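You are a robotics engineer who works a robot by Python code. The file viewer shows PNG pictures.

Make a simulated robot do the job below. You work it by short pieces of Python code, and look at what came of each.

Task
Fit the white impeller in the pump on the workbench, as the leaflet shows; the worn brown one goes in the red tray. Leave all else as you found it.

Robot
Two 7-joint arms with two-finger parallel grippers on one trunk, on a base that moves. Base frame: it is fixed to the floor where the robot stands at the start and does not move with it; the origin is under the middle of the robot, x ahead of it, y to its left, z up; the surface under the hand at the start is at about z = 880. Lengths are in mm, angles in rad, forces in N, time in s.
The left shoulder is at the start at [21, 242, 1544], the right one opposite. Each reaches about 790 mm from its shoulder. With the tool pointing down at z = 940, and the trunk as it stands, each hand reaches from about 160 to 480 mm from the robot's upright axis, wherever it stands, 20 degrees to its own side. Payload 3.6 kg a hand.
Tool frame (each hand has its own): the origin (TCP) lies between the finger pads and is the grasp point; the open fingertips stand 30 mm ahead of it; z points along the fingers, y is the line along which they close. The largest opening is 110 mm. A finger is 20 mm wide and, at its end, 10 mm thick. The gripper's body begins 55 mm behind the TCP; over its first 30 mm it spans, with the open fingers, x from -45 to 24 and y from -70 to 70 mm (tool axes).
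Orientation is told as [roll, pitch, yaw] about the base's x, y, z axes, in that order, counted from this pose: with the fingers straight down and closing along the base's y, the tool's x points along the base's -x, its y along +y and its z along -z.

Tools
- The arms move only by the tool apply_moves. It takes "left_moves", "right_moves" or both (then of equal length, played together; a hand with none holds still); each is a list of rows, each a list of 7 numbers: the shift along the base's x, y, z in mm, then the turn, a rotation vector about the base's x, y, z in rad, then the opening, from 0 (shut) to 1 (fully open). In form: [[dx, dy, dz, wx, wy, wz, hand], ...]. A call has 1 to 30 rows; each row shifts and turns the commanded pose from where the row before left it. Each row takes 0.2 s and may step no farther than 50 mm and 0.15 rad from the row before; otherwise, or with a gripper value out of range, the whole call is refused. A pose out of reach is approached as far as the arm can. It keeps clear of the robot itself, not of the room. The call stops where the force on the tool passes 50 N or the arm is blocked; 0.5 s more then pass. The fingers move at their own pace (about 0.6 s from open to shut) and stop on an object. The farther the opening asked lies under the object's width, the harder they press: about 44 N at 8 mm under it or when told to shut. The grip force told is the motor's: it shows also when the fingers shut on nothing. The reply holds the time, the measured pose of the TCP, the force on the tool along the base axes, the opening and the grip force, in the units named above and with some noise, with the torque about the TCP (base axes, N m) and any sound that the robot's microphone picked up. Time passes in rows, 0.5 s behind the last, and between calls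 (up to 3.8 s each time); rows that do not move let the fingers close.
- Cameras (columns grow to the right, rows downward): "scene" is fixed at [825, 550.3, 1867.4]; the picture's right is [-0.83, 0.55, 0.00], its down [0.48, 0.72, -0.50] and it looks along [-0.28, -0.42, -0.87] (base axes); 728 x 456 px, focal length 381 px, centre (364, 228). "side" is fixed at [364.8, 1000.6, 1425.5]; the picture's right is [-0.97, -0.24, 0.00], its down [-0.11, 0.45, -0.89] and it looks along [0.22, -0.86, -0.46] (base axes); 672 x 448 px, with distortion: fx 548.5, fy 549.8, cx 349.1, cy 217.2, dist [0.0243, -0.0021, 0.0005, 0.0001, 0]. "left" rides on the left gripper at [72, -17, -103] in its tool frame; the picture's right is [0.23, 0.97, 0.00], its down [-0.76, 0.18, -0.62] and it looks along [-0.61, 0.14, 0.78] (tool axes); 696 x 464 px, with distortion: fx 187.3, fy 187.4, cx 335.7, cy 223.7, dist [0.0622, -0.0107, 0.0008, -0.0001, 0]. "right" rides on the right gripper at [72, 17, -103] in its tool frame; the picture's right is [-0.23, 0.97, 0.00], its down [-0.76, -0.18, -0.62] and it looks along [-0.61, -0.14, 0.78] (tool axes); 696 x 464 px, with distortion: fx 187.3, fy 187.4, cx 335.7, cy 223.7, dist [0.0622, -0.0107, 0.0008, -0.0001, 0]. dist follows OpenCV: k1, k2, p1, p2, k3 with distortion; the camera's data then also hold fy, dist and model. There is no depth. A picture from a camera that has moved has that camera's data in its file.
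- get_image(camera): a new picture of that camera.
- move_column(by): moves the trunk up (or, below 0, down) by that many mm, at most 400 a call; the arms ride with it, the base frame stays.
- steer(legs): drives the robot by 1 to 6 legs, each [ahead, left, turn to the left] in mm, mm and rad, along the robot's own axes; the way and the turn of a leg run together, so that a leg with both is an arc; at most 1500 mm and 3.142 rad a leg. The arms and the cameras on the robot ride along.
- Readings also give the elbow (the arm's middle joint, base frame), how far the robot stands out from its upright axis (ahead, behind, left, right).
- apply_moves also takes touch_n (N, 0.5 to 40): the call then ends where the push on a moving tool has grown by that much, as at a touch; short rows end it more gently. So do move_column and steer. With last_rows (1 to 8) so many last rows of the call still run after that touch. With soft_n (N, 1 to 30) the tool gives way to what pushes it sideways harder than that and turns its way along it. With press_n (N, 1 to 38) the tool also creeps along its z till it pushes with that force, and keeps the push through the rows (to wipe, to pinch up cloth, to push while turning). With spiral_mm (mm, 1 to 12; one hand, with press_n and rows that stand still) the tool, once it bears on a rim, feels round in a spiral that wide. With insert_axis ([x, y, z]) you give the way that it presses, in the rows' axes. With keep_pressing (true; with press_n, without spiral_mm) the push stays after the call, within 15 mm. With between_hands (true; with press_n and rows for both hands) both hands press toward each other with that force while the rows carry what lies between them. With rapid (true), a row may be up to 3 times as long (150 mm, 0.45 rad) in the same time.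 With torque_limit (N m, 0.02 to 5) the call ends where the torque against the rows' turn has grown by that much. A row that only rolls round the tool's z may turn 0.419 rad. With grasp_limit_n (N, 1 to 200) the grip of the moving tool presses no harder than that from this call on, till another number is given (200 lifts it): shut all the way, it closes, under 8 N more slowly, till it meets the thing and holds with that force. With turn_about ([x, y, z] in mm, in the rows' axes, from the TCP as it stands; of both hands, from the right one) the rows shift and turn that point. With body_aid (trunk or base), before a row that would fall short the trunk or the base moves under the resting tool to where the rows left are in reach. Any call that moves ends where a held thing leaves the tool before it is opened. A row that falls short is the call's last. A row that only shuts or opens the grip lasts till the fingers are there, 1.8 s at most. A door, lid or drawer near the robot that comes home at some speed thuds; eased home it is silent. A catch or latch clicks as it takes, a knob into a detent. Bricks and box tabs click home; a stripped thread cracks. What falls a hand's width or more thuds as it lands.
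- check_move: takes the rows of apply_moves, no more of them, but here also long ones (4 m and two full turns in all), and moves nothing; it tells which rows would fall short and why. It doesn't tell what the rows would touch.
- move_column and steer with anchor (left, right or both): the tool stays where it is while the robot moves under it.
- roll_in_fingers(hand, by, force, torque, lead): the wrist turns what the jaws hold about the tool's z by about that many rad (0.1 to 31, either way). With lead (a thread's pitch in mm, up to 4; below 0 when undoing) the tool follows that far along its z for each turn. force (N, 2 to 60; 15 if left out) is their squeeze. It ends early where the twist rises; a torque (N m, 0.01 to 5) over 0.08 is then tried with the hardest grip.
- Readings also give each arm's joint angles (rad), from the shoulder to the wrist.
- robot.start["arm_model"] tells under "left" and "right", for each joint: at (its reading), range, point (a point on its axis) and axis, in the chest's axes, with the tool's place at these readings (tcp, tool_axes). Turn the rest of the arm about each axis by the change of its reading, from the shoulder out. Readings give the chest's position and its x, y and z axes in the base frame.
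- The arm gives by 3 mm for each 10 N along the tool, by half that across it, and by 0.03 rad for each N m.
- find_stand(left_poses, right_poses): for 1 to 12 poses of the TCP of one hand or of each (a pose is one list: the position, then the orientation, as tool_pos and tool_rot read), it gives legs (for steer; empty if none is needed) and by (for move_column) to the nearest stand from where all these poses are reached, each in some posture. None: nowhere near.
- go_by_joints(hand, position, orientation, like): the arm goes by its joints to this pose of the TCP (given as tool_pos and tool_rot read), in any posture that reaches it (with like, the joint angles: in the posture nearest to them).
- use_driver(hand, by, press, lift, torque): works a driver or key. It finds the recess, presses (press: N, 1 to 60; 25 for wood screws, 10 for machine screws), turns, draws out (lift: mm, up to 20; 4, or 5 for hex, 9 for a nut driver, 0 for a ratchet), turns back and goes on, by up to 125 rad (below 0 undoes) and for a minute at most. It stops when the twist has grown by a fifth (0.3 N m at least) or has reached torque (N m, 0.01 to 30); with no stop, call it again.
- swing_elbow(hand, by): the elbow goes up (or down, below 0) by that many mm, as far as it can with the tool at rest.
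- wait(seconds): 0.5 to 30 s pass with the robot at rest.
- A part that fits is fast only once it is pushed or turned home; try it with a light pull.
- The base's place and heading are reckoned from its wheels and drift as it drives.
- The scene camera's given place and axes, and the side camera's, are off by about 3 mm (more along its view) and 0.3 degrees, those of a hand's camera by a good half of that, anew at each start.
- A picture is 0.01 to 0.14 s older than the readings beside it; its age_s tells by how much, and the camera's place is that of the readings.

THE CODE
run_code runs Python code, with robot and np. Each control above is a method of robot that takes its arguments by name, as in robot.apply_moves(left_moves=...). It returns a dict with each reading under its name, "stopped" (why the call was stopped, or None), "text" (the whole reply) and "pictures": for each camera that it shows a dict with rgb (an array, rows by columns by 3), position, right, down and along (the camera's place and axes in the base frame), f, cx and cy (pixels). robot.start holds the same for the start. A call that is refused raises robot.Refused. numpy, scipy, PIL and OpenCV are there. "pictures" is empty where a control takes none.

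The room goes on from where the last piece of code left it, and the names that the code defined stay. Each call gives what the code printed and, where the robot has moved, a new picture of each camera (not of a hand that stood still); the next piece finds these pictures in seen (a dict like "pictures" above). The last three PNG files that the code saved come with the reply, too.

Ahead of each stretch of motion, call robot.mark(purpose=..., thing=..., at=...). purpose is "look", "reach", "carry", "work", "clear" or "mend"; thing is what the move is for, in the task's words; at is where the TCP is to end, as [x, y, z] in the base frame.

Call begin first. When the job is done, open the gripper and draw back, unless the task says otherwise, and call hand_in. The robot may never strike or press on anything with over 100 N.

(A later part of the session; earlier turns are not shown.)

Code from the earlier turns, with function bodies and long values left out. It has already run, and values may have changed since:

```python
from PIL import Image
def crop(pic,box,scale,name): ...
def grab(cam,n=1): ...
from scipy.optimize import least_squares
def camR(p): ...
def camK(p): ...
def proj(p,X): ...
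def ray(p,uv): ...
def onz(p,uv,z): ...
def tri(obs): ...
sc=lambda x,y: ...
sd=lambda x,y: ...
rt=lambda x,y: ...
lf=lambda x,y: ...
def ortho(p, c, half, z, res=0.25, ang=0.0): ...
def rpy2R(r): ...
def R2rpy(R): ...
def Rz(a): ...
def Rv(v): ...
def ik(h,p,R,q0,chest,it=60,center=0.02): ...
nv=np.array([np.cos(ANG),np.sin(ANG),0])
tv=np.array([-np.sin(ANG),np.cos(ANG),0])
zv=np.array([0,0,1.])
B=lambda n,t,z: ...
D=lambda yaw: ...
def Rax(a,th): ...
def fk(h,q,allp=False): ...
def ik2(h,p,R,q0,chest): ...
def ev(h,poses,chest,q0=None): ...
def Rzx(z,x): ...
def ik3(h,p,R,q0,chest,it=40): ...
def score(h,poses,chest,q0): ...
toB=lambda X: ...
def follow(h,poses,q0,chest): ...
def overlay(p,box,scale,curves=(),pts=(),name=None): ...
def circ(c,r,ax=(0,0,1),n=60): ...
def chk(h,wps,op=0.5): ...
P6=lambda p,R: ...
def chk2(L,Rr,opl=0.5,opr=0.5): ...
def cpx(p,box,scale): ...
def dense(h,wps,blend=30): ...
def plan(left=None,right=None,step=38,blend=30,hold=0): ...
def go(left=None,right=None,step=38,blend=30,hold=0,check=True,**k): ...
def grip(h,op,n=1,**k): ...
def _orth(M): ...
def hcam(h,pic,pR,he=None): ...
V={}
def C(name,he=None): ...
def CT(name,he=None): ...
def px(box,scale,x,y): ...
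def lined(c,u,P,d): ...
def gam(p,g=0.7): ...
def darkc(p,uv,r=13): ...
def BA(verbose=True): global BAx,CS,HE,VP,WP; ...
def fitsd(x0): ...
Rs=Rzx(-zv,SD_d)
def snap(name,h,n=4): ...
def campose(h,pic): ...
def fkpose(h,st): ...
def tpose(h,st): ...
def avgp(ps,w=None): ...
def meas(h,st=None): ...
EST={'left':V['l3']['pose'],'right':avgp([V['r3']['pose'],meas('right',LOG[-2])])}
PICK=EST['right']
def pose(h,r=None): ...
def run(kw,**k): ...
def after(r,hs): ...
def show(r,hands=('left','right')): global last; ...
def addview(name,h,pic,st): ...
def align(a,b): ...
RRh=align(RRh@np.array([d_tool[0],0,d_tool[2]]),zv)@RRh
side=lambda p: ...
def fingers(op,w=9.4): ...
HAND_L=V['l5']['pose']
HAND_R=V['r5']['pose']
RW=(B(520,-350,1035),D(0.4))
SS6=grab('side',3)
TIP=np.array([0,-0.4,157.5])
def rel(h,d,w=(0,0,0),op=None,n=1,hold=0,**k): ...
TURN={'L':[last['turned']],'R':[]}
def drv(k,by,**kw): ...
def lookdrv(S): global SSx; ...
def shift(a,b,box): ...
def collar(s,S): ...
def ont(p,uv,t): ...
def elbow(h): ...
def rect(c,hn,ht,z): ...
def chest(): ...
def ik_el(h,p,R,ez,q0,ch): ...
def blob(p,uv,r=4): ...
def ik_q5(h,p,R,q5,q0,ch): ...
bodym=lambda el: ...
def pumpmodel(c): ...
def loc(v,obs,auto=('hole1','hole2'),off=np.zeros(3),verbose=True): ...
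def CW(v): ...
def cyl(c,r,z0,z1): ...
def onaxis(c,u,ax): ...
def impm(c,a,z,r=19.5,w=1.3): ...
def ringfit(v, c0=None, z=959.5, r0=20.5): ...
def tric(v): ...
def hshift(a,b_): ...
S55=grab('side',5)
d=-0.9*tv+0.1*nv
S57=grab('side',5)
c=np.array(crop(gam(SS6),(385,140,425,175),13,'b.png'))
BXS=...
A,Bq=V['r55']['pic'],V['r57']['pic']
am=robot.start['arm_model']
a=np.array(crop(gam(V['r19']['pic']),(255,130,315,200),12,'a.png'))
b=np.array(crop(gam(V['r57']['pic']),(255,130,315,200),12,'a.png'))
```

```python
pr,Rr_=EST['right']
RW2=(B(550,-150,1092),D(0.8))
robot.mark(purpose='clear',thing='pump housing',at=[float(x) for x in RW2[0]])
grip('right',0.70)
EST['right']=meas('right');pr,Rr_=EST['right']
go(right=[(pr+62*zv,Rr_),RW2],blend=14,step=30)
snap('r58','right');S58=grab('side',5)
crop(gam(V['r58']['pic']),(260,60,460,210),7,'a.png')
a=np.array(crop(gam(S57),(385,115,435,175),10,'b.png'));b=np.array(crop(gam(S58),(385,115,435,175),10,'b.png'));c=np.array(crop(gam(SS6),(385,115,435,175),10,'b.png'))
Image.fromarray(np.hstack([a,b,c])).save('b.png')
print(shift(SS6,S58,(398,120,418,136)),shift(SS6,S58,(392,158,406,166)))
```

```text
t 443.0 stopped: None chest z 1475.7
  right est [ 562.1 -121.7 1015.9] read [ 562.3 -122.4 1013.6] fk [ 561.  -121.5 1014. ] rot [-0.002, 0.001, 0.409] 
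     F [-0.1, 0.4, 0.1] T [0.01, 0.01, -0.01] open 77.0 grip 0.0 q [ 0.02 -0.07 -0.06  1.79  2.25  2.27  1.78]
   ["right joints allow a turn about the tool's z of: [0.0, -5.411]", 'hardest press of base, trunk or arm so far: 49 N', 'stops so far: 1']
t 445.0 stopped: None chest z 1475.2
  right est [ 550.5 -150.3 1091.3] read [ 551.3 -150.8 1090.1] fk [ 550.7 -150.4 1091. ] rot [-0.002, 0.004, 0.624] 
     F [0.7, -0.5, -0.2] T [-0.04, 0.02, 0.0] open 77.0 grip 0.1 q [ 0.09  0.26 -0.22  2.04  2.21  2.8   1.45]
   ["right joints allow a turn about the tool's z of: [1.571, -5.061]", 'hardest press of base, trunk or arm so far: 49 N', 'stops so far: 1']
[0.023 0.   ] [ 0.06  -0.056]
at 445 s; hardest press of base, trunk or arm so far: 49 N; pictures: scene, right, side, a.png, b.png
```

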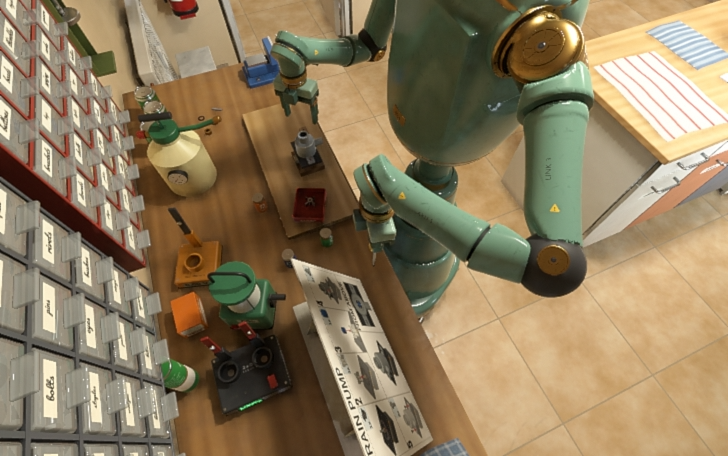

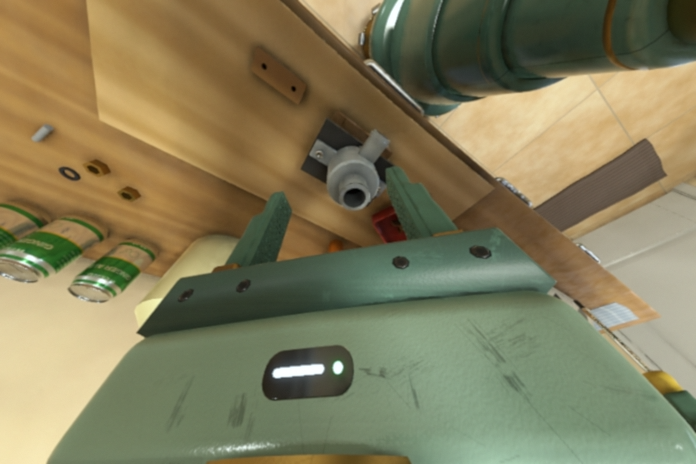

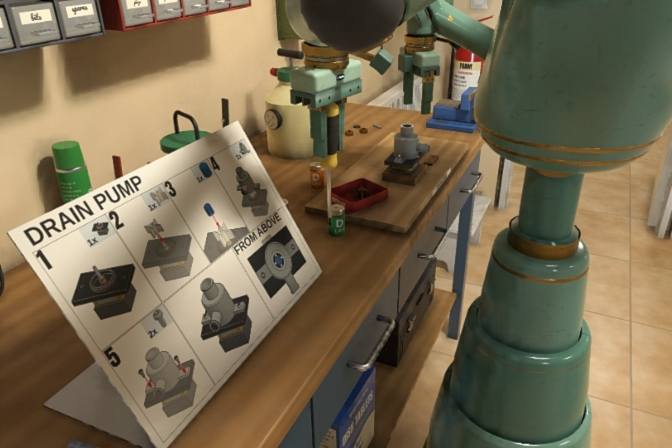

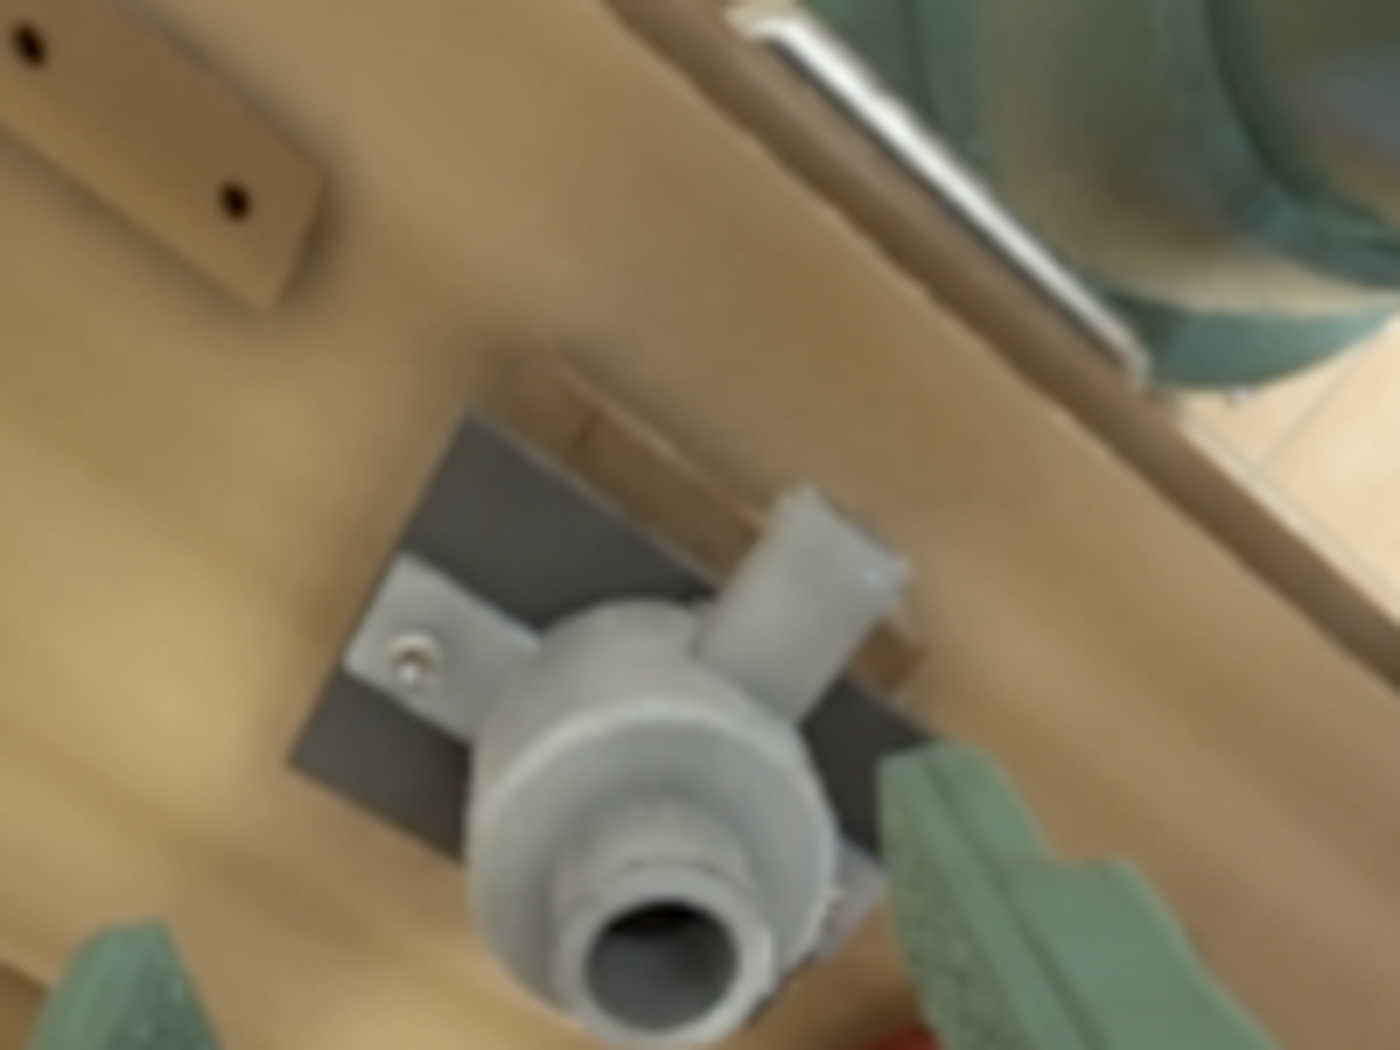

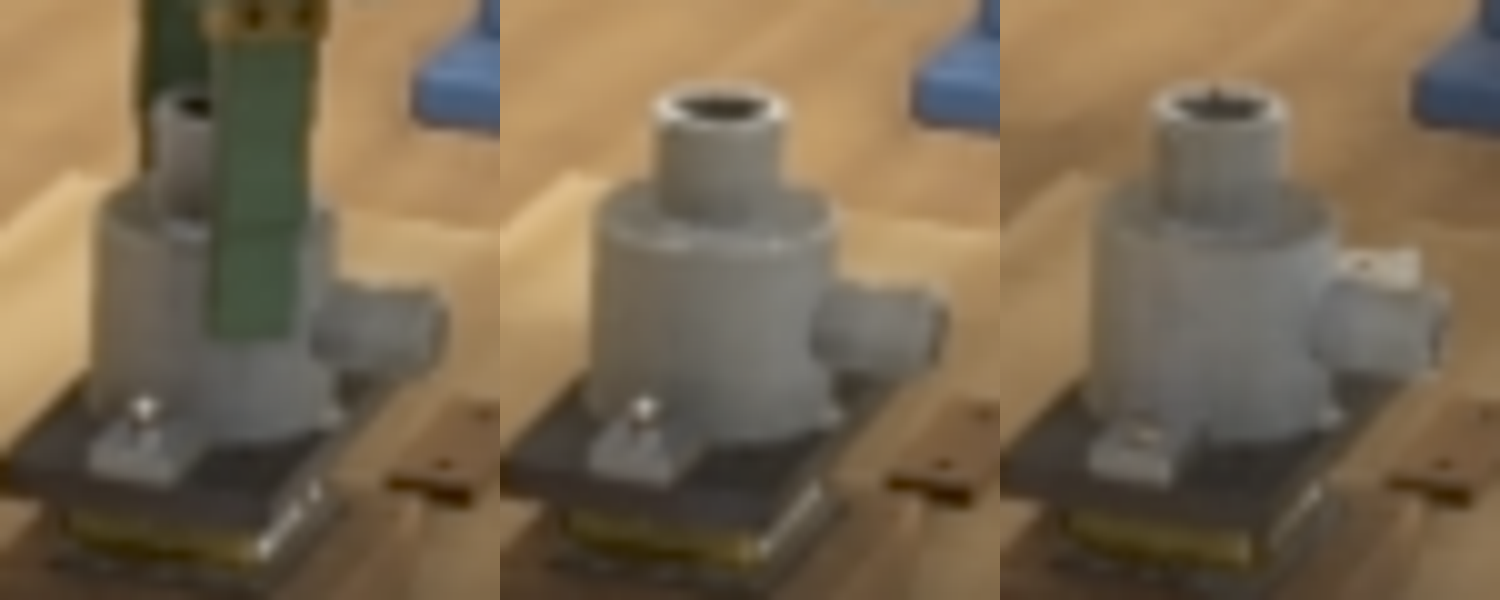

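```python
print(toB(np.array(last['right_elbow'])),last['stands out'])
robot.mark(purpose='carry',thing='screwdriver to the housing screws',at=[float(x) for x in EST['left'][0]-214*tv])
r=after(robot.steer(legs=[[0,-214,0]]),['left','right'])
print(r['robot x, y, heading'])
snap('r59','right');snap('l59','left');S59=grab('side',5)
print({k:toB(v).round(1) for k,v in WP.items()})
```

```text
[ 292.978 -235.696 1176.1  ] [391.0, 297.0, 569.0, 378.0]
t 447.6 stopped: None chest z 1474.8
  left est [ 534.8  124.6 1153.5] read [ 535.5  124.6 1152.8] fk [ 534.1  124.7 1154.1] rot [-0.002, -0.005, -0.376] 
     F [-0.7, -0.1, -1.0] T [0.0, -0.02, -0.01] open 28.7 grip 43.7 q [ 0.92  1.07 -1.29  2.22  1.71 -1.82  1.48]
  right est [ 551.6 -364.8 1090.7] read [ 552.1 -365.8 1090.5] fk [ 551.  -363.8 1090.8] rot [-0.001, 0.006, 0.626] 
     F [0.1, 0.2, -0.1] T [-0.01, 0.01, -0.02] open 77.0 grip 0.0 q [ 0.09  0.26 -0.22  2.04  2.21  2.8   1.45]
   ['hardest press of base, trunk or arm so far: 49 N', 'stops so far: 1']
[191.3, -168.3, -0.17]
{'tip': array([651.9, -71.7, 907.6]), 'hang': array([ 663.4, -261.5,  932.9]), 'hole1': array([ 531.9, -259.9,  908.7]), 'blk': array([ 544.1, -271.3,  909.2]), 'screwR': array([ 561.8, -166.2,  966.8]), 'inlet top': array([ 561.2, -122.1, 1029.3]), 'screwL': array([561.8, -78.2, 965.4]), 'board BR': array([ 706.9, -422.4,  900.1]), 'hole2': array([ 531.9, -224.1,  908.4]), 'green': array([605.3, 167. , 939.1]), 'spout': array([ 506.8, -122.4,  981.2]), 'tray4': array([630.1, -20.8, 926.2]), 'imp': array([ 587.3, -331. ,  919.6]), 'plateBR': array([ 595.3, -176.1,  955.7]), 'plateBL': array([595.3, -66.9, 955.3]), 'plateFR': array([ 528.6, -176.6,  956.6]), 'earBR': array([ 572.2, -175.7,  962.4]), 'orange': array([747.1, -22.7, 940.3]), 'plateFL':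 array([528.5, -67. , 956. ]), 'plateFLb': array([528.5, -67. , 946.2]), 'plateFRb': array([ 528.5, -176.4,  946.2]), 'thrR': array([ 561.4, -165.5,  956.2]), 'thrL': array([561.5, -78.1, 956.2]), 'triR': array([ 532.9, -129.6,  956.2]), 'triL': array([ 533. , -114.1,  956.2]), 'triT': array([ 527.4, -122.9,  956.2]), 'tri': array([ 531.1, -122.2,  956.2])}
at 448 s; hardest press of base, trunk or arm so far: 49 N; pictures: scene, right, left, side
```

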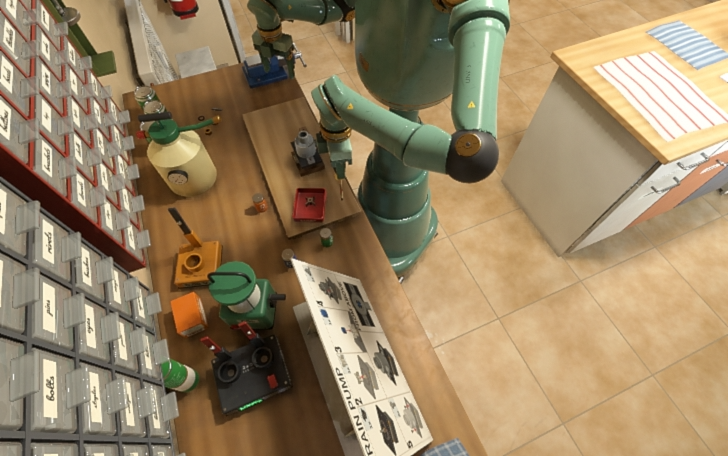

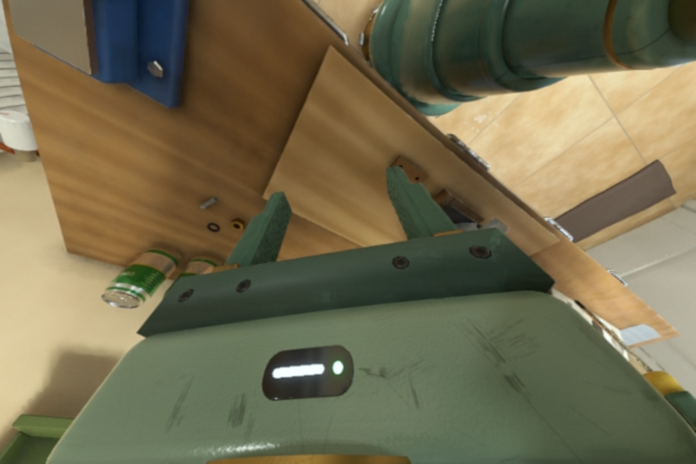

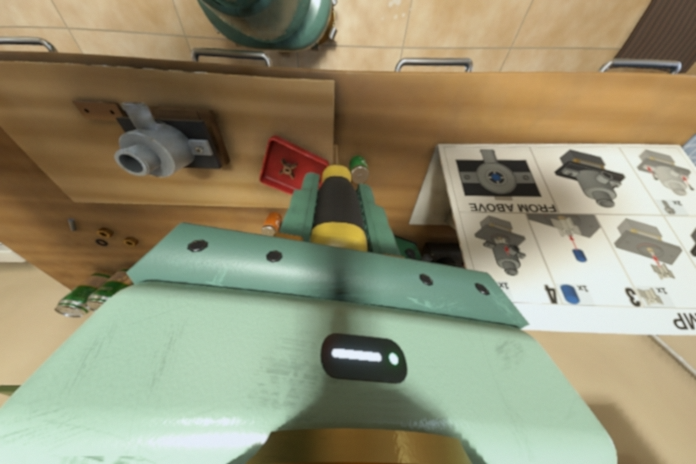

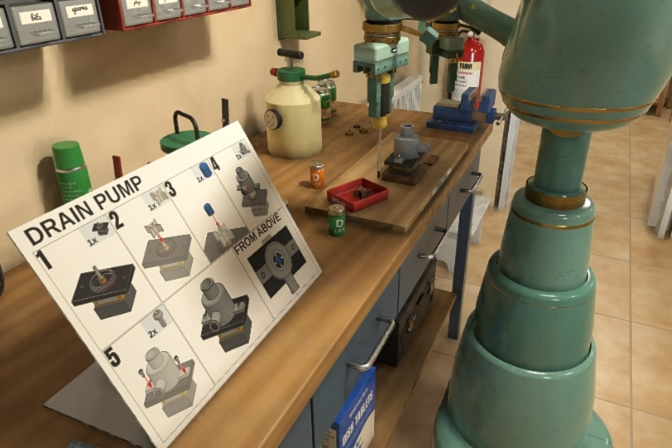

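```python
ks=['hole1','hole2','plateFL','plateBL','plateFR','inlet top']
BX=(70,90,240,185)
overlay(gam(C('l59')),BX,9,pts=[WP[k] for k in ks]+[B(561.5,-78.1,971)],name='a.png')
BX2=(380,145,440,195)
overlay(gam(C('r59')),BX2,14,pts=[WP[k] for k in ['hole1','hole2']],name='b.png')
for v in ('l7','l9','l10','l11','l14'):
    print(v,[ (k,proj(C(v),WP[k])[0].round(1)) for k in ('hole1','hole2')])
a=overlay(gam(C('l10')),(200,70,400,190),7,pts=[WP[k] for k in ks]+[B(561.5,-78.1,971)],name='c.png')
```

```text
l7 [('hole1', array([258.1, 189.7])), ('hole2', array([268.7, 177.7]))]
l9 [('hole1', array([204.3,  32.8])), ('hole2', array([237.1,  51.5]))]
l10 [('hole1', array([213.9, 132.6])), ('hole2', array([236.2, 128.5]))]
l11 [('hole1', array([272. , 128.4])), ('hole2', array([293.5, 121.5]))]
l14 [('hole1', array([292. ,  57.5])), ('hole2', array([315.5,  80.9]))]
at 448 s; hardest press of base, trunk or arm so far: 49 N; pictures: a.png, b.png, c.png
```

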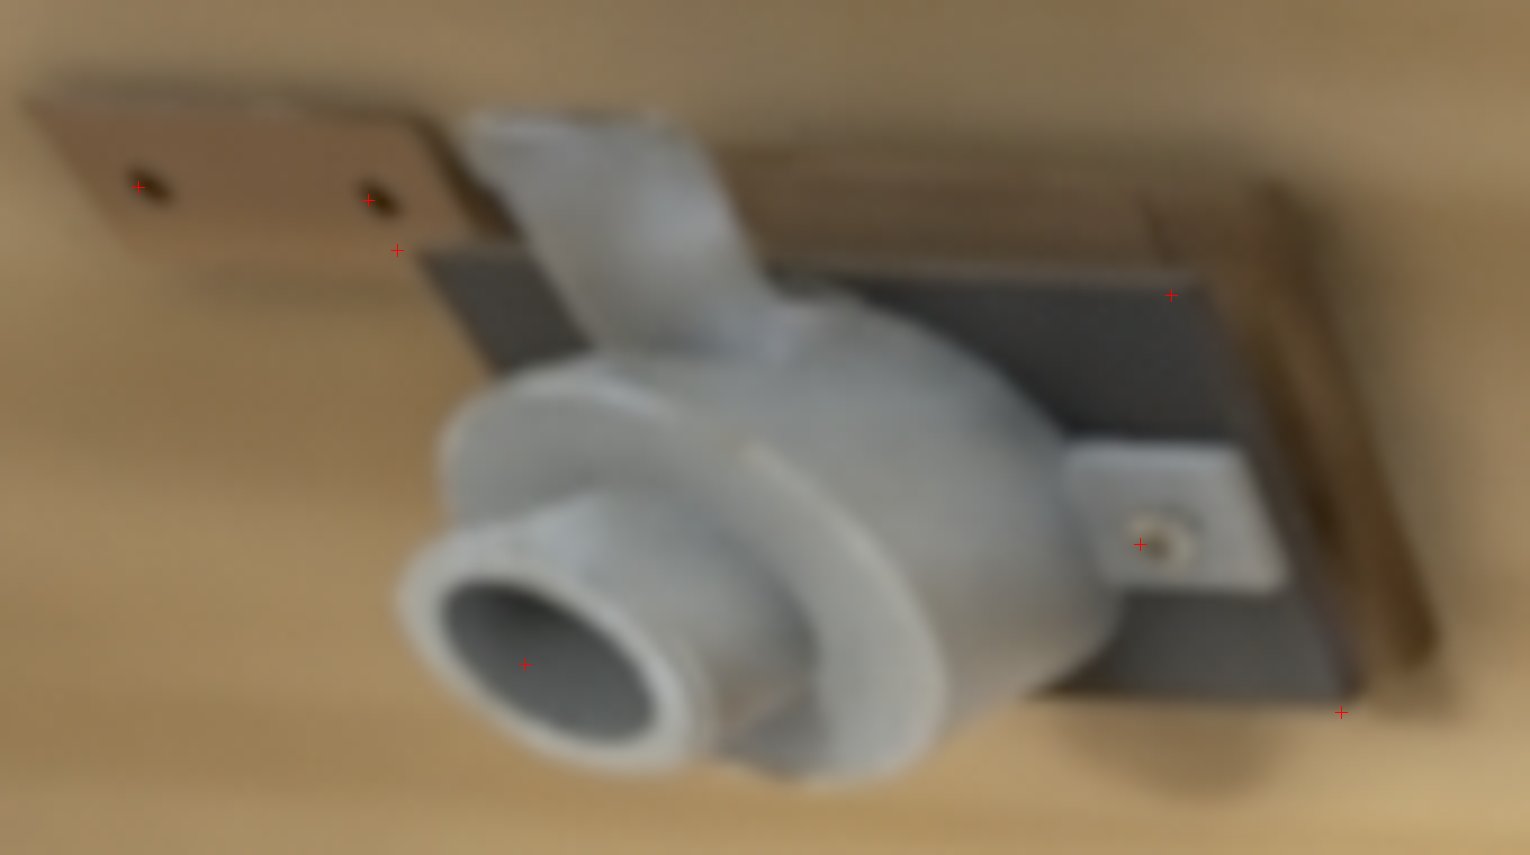

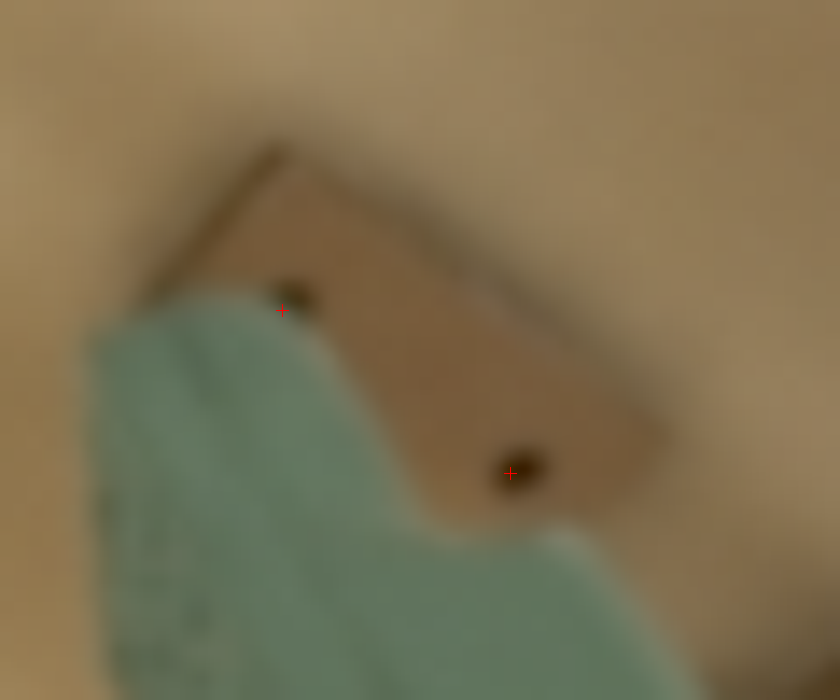

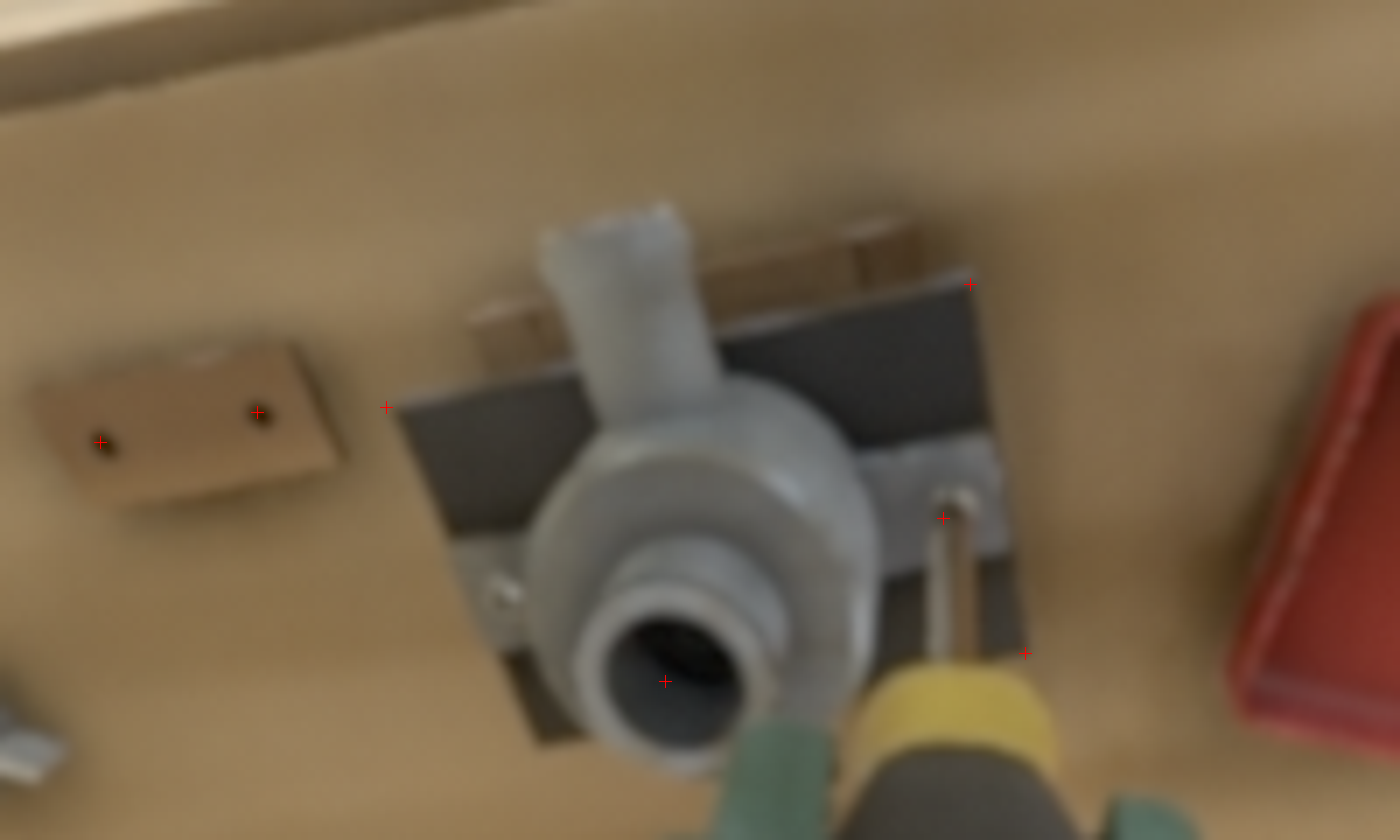

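```python
obs={'plateFR':px(BX,9,418,252),'plateFL':px(BX,9,1197,290),'plateBL':px(BX,9,1368,708),'inlet top':px(BX,9,549,662)}
def loc2(v,obs,auto=('hole1','hole2'),sig=(6,6,0.7,0.002,0.002,0.005),off=np.zeros(3)):
    p0,R_=V[v]['pose'];p0=p0+off;h=V[v]['h'];obs=dict(obs)
    for k in auto:
        u=proj(hcam(h,V[v]['pic'],(p0,R_)),WP[k])[0]
        if 10<u[0]<680 and 10<u[1]<230:obs[k]=blob(V[v]['pic'],u,5)
    X=np.array([WP[k] for k in obs]);U=np.array(list(obs.values()))
    f=lambda x:np.r_[((proj(hcam(h,V[v]['pic'],(p0+x[:3],Rv(x[3:])@R_)),X)-U)/0.35).ravel(),x/sig]
    s=least_squares(f,np.zeros(6),x_scale=[1,1,1,.002,.002,.002],loss='soft_l1',f_scale=1.5);P=(p0+s.x[:3],Rv(s.x[3:])@R_)
    V[v]['wpose']=P;V[v]['obs']=obs
    print(v,'world',toB(P[0]).round(2),'drot',toB(s.x[3:]*1000).round(1),'offset',toB(P[0]-V[v]['pose'][0]).round(2),'res',(s.fun[:-6]*0.35).round(1))
    if h=='left':print('   tip world',toB(P[0]+P[1]@TIP).round(2),'tip odo',toB(V[v]['pose'][0]+R_@TIP).round(2))
    return P
P=loc2('l59',obs)
for z in (970,971,972,973):print(z,toB(onz(CW('l59'),px(BX,9,1157,547),z)))
B3=(200,70,400,190)
loc2('l10',{'plateFR':px(B3,7,391,408),'plateFL':px(B3,7,974,283),'plateBL':px(B3,7,1030,652),'inlet top':px(B3,7,675,684),'plateBR':px(B3,7,538,748)})
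overlay(gam(side(S59)),(360,120,420,190),14,pts=[V['l59']['pose'][0]+V['l59']['pose'][1]@TIP],name='a.png')
a=overlay(gam(C('l59')),(316,130,356,180),16,pts=[V['l59']['pose'][0]+V['l59']['pose'][1]@TIP]);b=overlay(gam(C('l7')),(316,130,356,180),16,pts=[V['l7']['pose'][0]+V['l7']['pose'][1]@TIP])
Image.fromarray(np.hstack([a,b])).save('b.png')
```

```text
l59 world [ 536.33  119.27 1153.28] drot [ 3.7  0.3 -1.8] offset [ 1.45 -5.34 -0.52] res [-0.2 -0.6 -0.3  0.1 -0.6  0.2  0.3  0.1  0.2 -0.   0.4 -0.1]
   tip world [536.93 119.04 995.78] tip odo [535.52 123.8  996.31]
970 [562.842 -80.143 970.   ]
971 [562.496 -79.456 971.   ]
972 [562.15  -78.768 972.   ]
973 [561.804 -78.08  973.   ]
l10 world [ 561.39  -78.1  1124.86] drot [ 1.3 -0.7 -3.2] offset [-0.25 -1.25 -0.23] res [-0.   0.1  0.2  0.1  0.1  0.1 -0.4 -0.2 -0.1 -0.6  0.1  0.   0.1  0.1]
   tip world [561.35 -77.22 967.36] tip odo [561.49 -76.19 967.59]
at 448 s; hardest press of base, trunk or arm so far: 49 N; pictures: a.png, b.png
```

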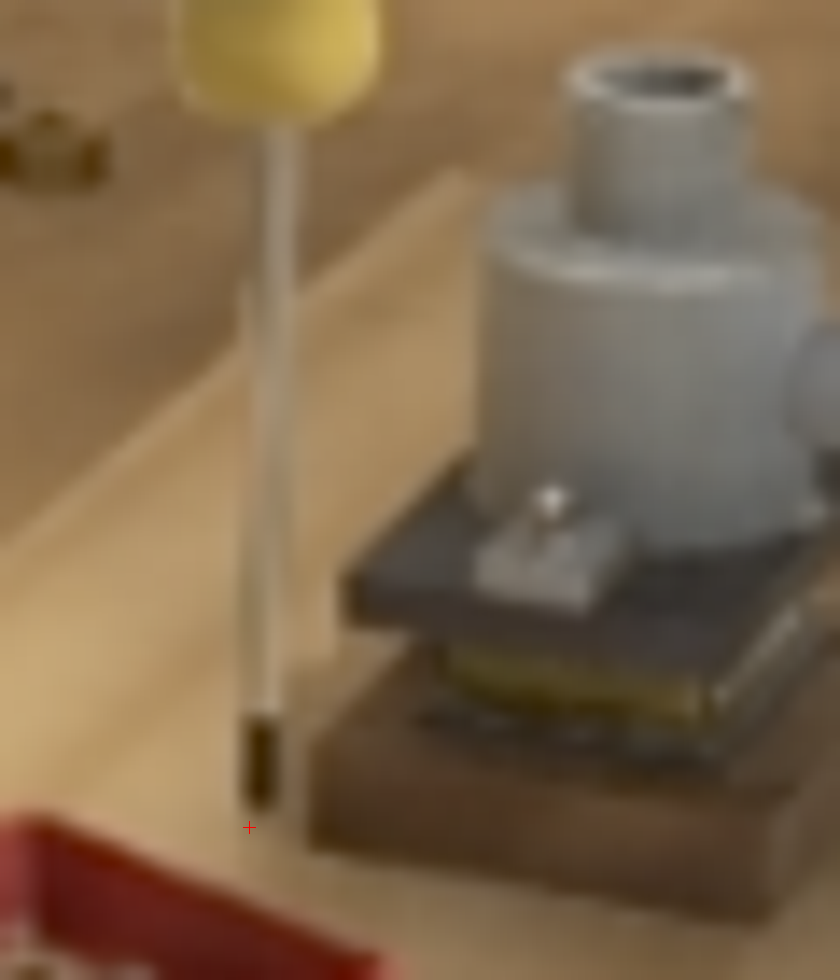

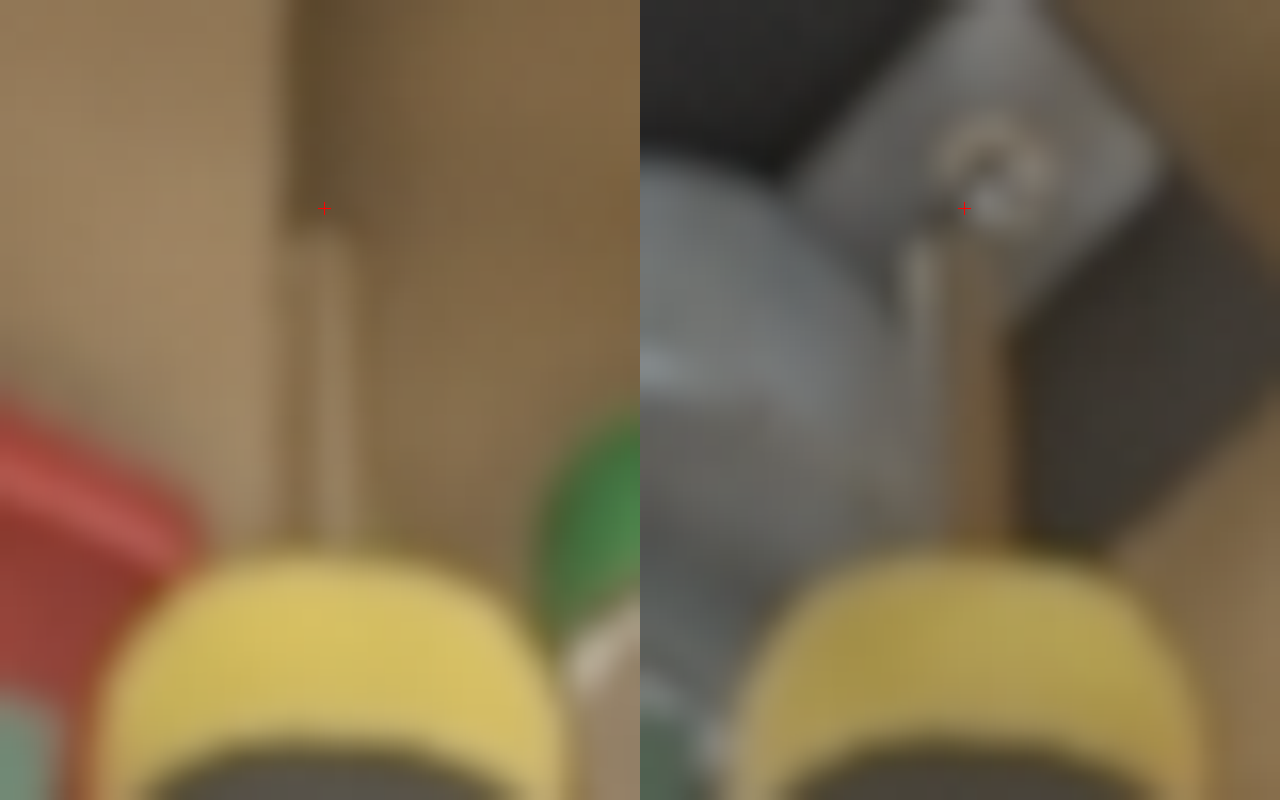

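```python
OFFL=B(1.4,-4.8,-0.5)
Rt=D(0.35);tipT=B(561.7,-78.2,979.3)-OFFL;pT=tipT-Rt@TIP
robot.mark(purpose='reach',thing='left housing screw, with the screwdriver',at=[float(x) for x in pT])
go(left=[(pT+25*tv+9*zv,Rt),(pT,Rt)],blend=20,hold=1)
snap('l60','left',6);S60=grab('side',6);print(elbow('left'))
B4=(296,110,376,190)
pl,Rl=V['l60']['pose']
a=overlay(gam(C('l60')),B4,10,pts=[pl+Rl@TIP,pl+Rl@TIP-7*zv]);b=overlay(gam(side(S60)),(380,125,430,175),16)
Image.fromarray(np.hstack([a,b])).save('a.png')
B5=(190,10,390,190)
overlay(gam(hcam('left',V['l60']['pic'],(pl+OFFL,Rl))),B5,7,pts=[WP[k] for k in ks+['plateBR']],name='b.png')
```

```text
t 449.5 stopped: None chest z 1473.3
  left est [ 560.7  -73.6 1137.7] read [ 561.   -73.8 1138.3] fk [ 560.8  -73.8 1137.2] rot [-0.002, -0.001, 0.171] 
     F [-0.3, -0.4, -1.1] T [-0.01, 0.0, 0.01] open 28.7 grip 43.8 q [ 1.07  0.42 -1.48  1.91  1.73 -1.96  2.45]
   ["left joints allow a turn about the tool's z of: [5.585, -0.524]", 'hardest press of base, trunk or arm so far: 49 N', 'stops so far: 1']
[ 279.  339. -140.]
at 450 s; hardest press of base, trunk or arm so far: 49 N; pictures: scene, left, side, a.png, b.png
```

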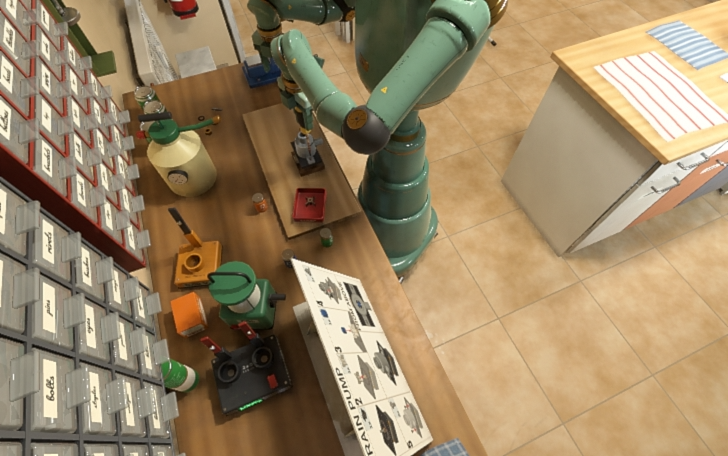

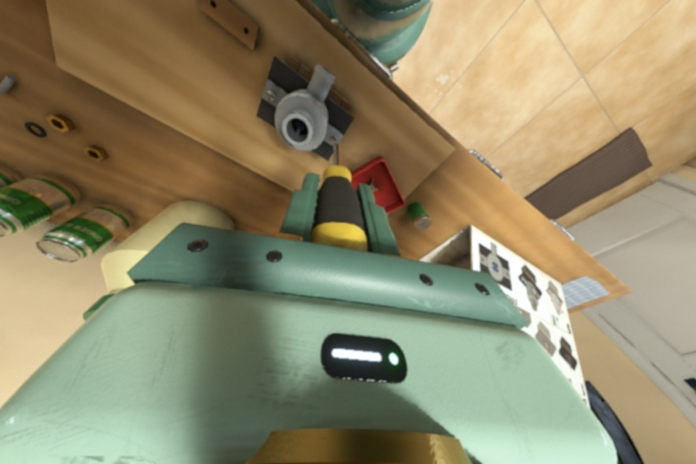

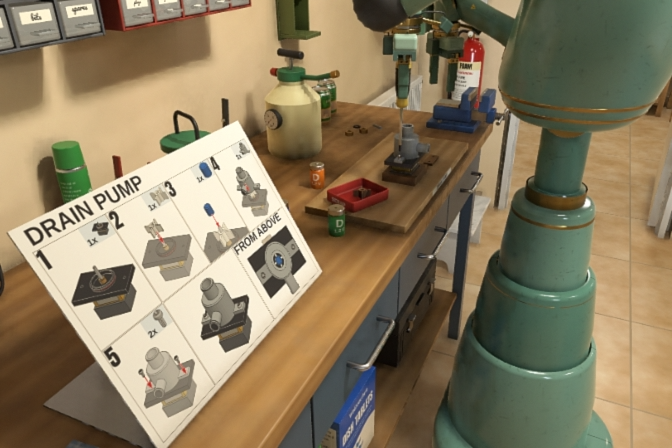

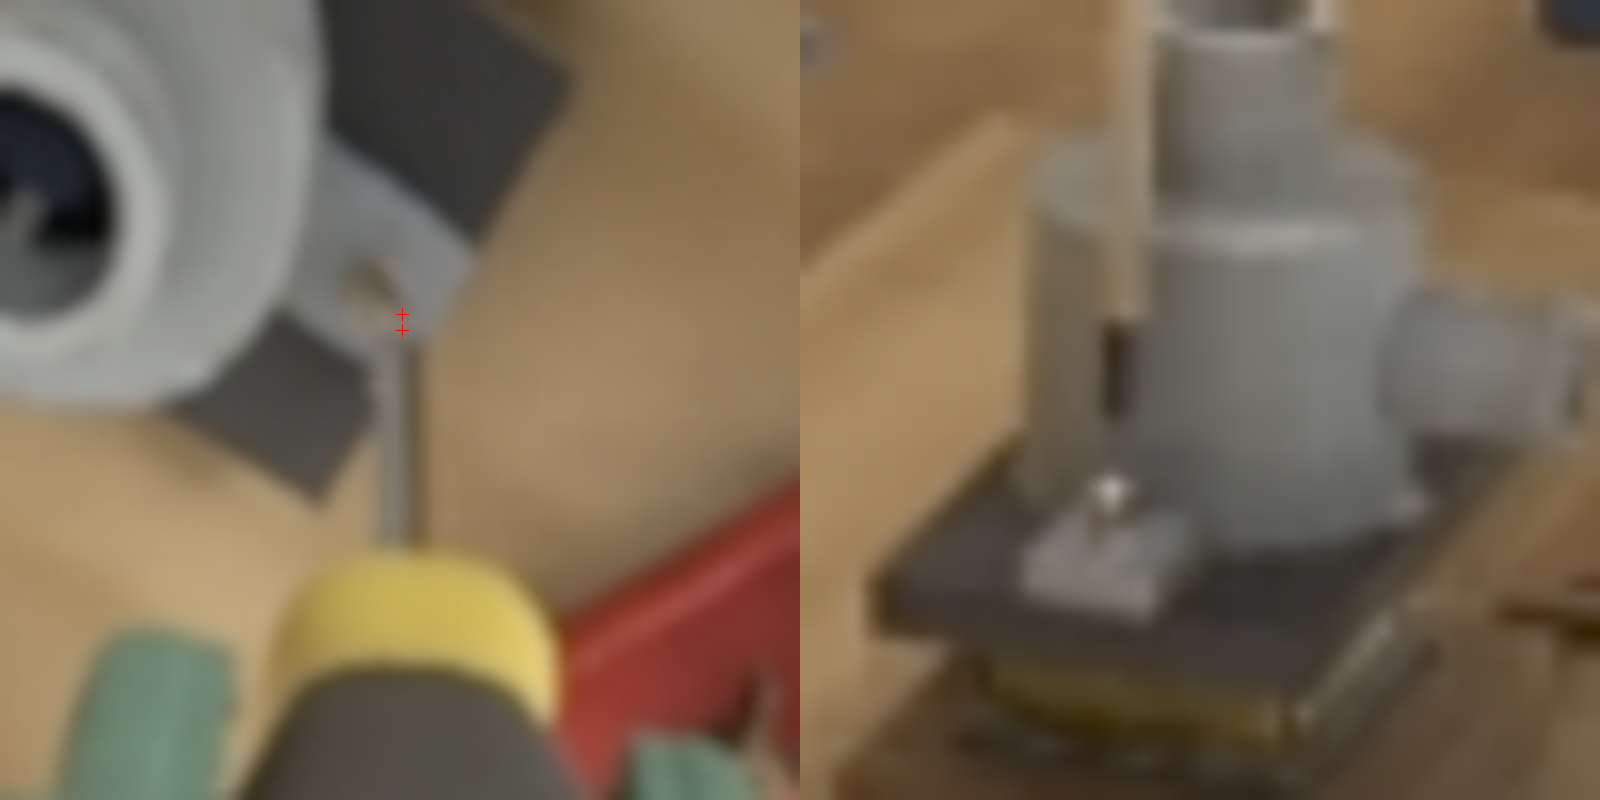

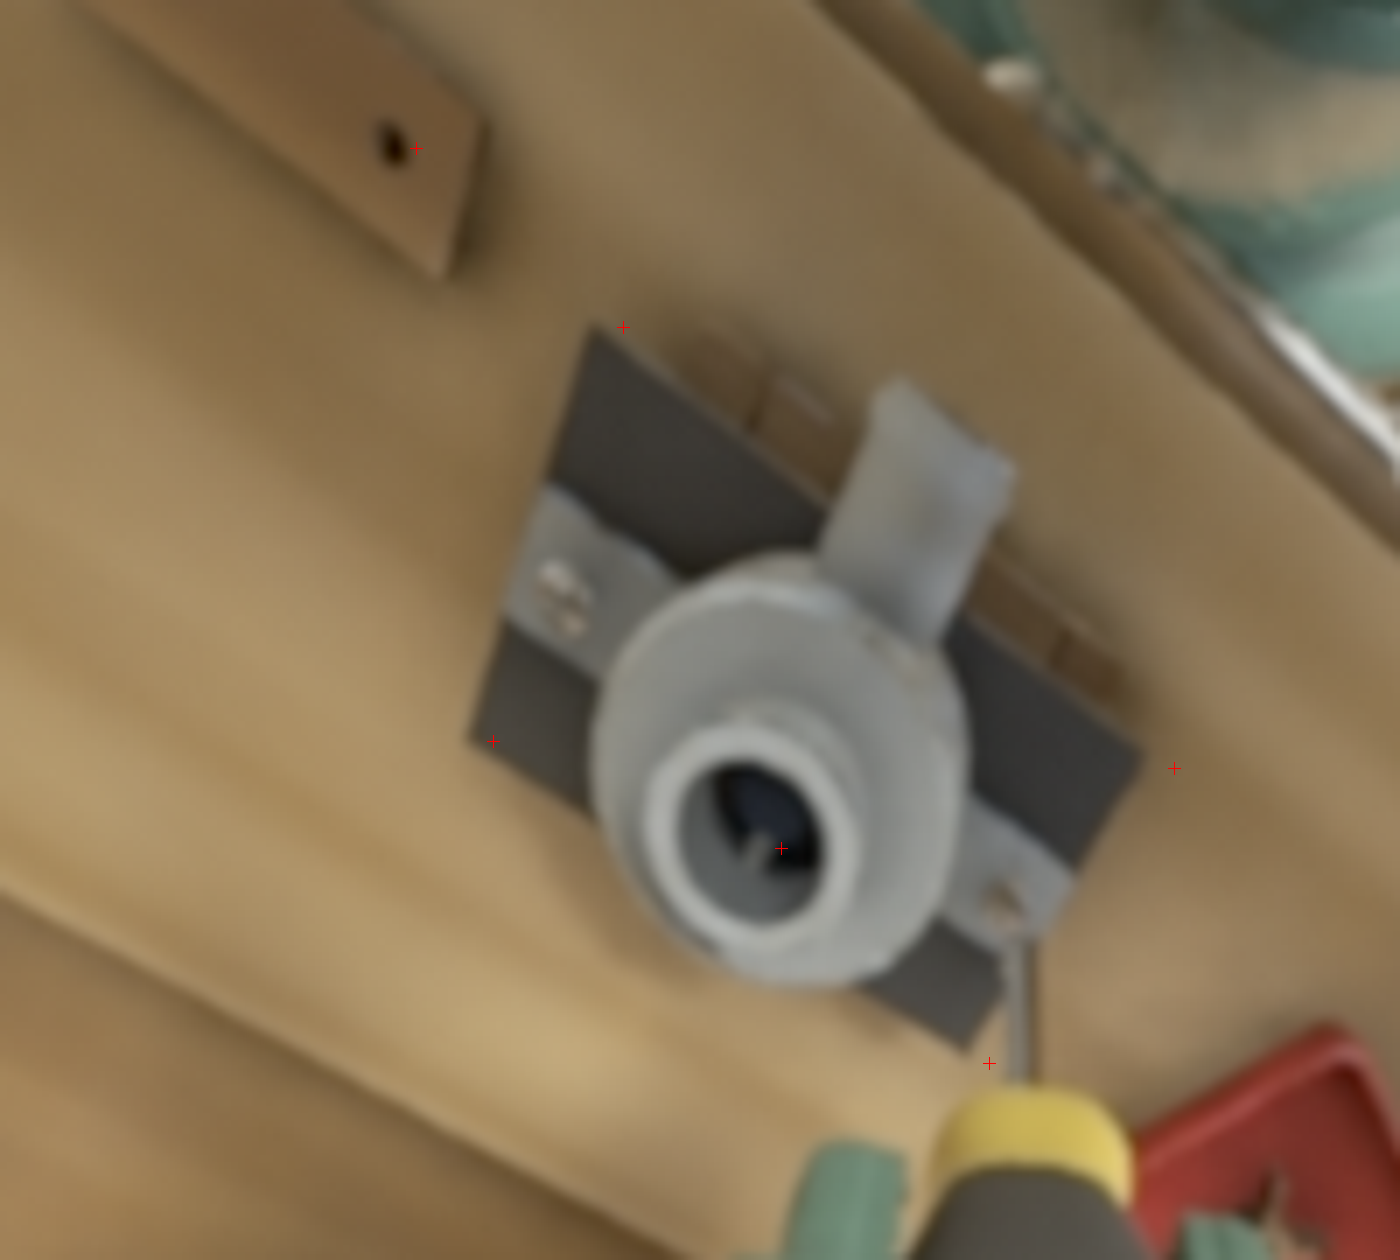

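```python
obs={'plateFR':px(B5,7,594,323),'plateFL':px(B5,7,1147,755),'plateBL':px(B5,7,965,1054),'plateBR':px(B5,7,467,741),'inlet top':px(B5,7,751,841)}
P=loc2('l60',obs,auto=('hole2',))
for z in (971,972,973):print(z,toB(onz(CW('l60'),px(B4,10,372,295),z)),toB(onz(CW('l60'),px(B5,7,562,602),z)))
c=CW('l60')
a=overlay(gam(c),(320,126,350,156),26,curves=[circ(B(561.7,-78.2,972),4)],pts=[P[0]+P[1]@TIP]);b=overlay(gam(c),(255,80,285,110),26,curves=[circ(B(561.5,-165.8,972),4)])
Image.fromarray(np.hstack([a,b])).save('a.png')
overlay(gam(side(S60)),(385,135,420,170),24,curves=[circ(B(561.7,-78.2,972),4)],pts=[P[0]+P[1]@TIP],name='b.png');print(V['l60']['pic'].get('age_s'))
```

```text
l60 world [ 560.43  -74.14 1139.06] drot [-0.3  0.2 -3.2] offset [-0.5  -0.43  1.06] res [-0.2 -0.1  0.3  1.   0.4  0.4  0.4 -0.7 -0.2 -0.1 -0.5  0. ]
   tip world [560.69 -74.66 981.56] tip odo [561.22 -74.19 980.49]
971 [561.692 -78.898 971.   ] [ 562.469 -165.821  971.   ]
972 [561.464 -79.026 972.   ] [ 562.239 -165.629  972.   ]
973 [561.237 -79.154 973.   ] [ 562.008 -165.436  973.   ]
0.089
at 450 s; hardest press of base, trunk or arm so far: 49 N; pictures: a.png, b.png
```

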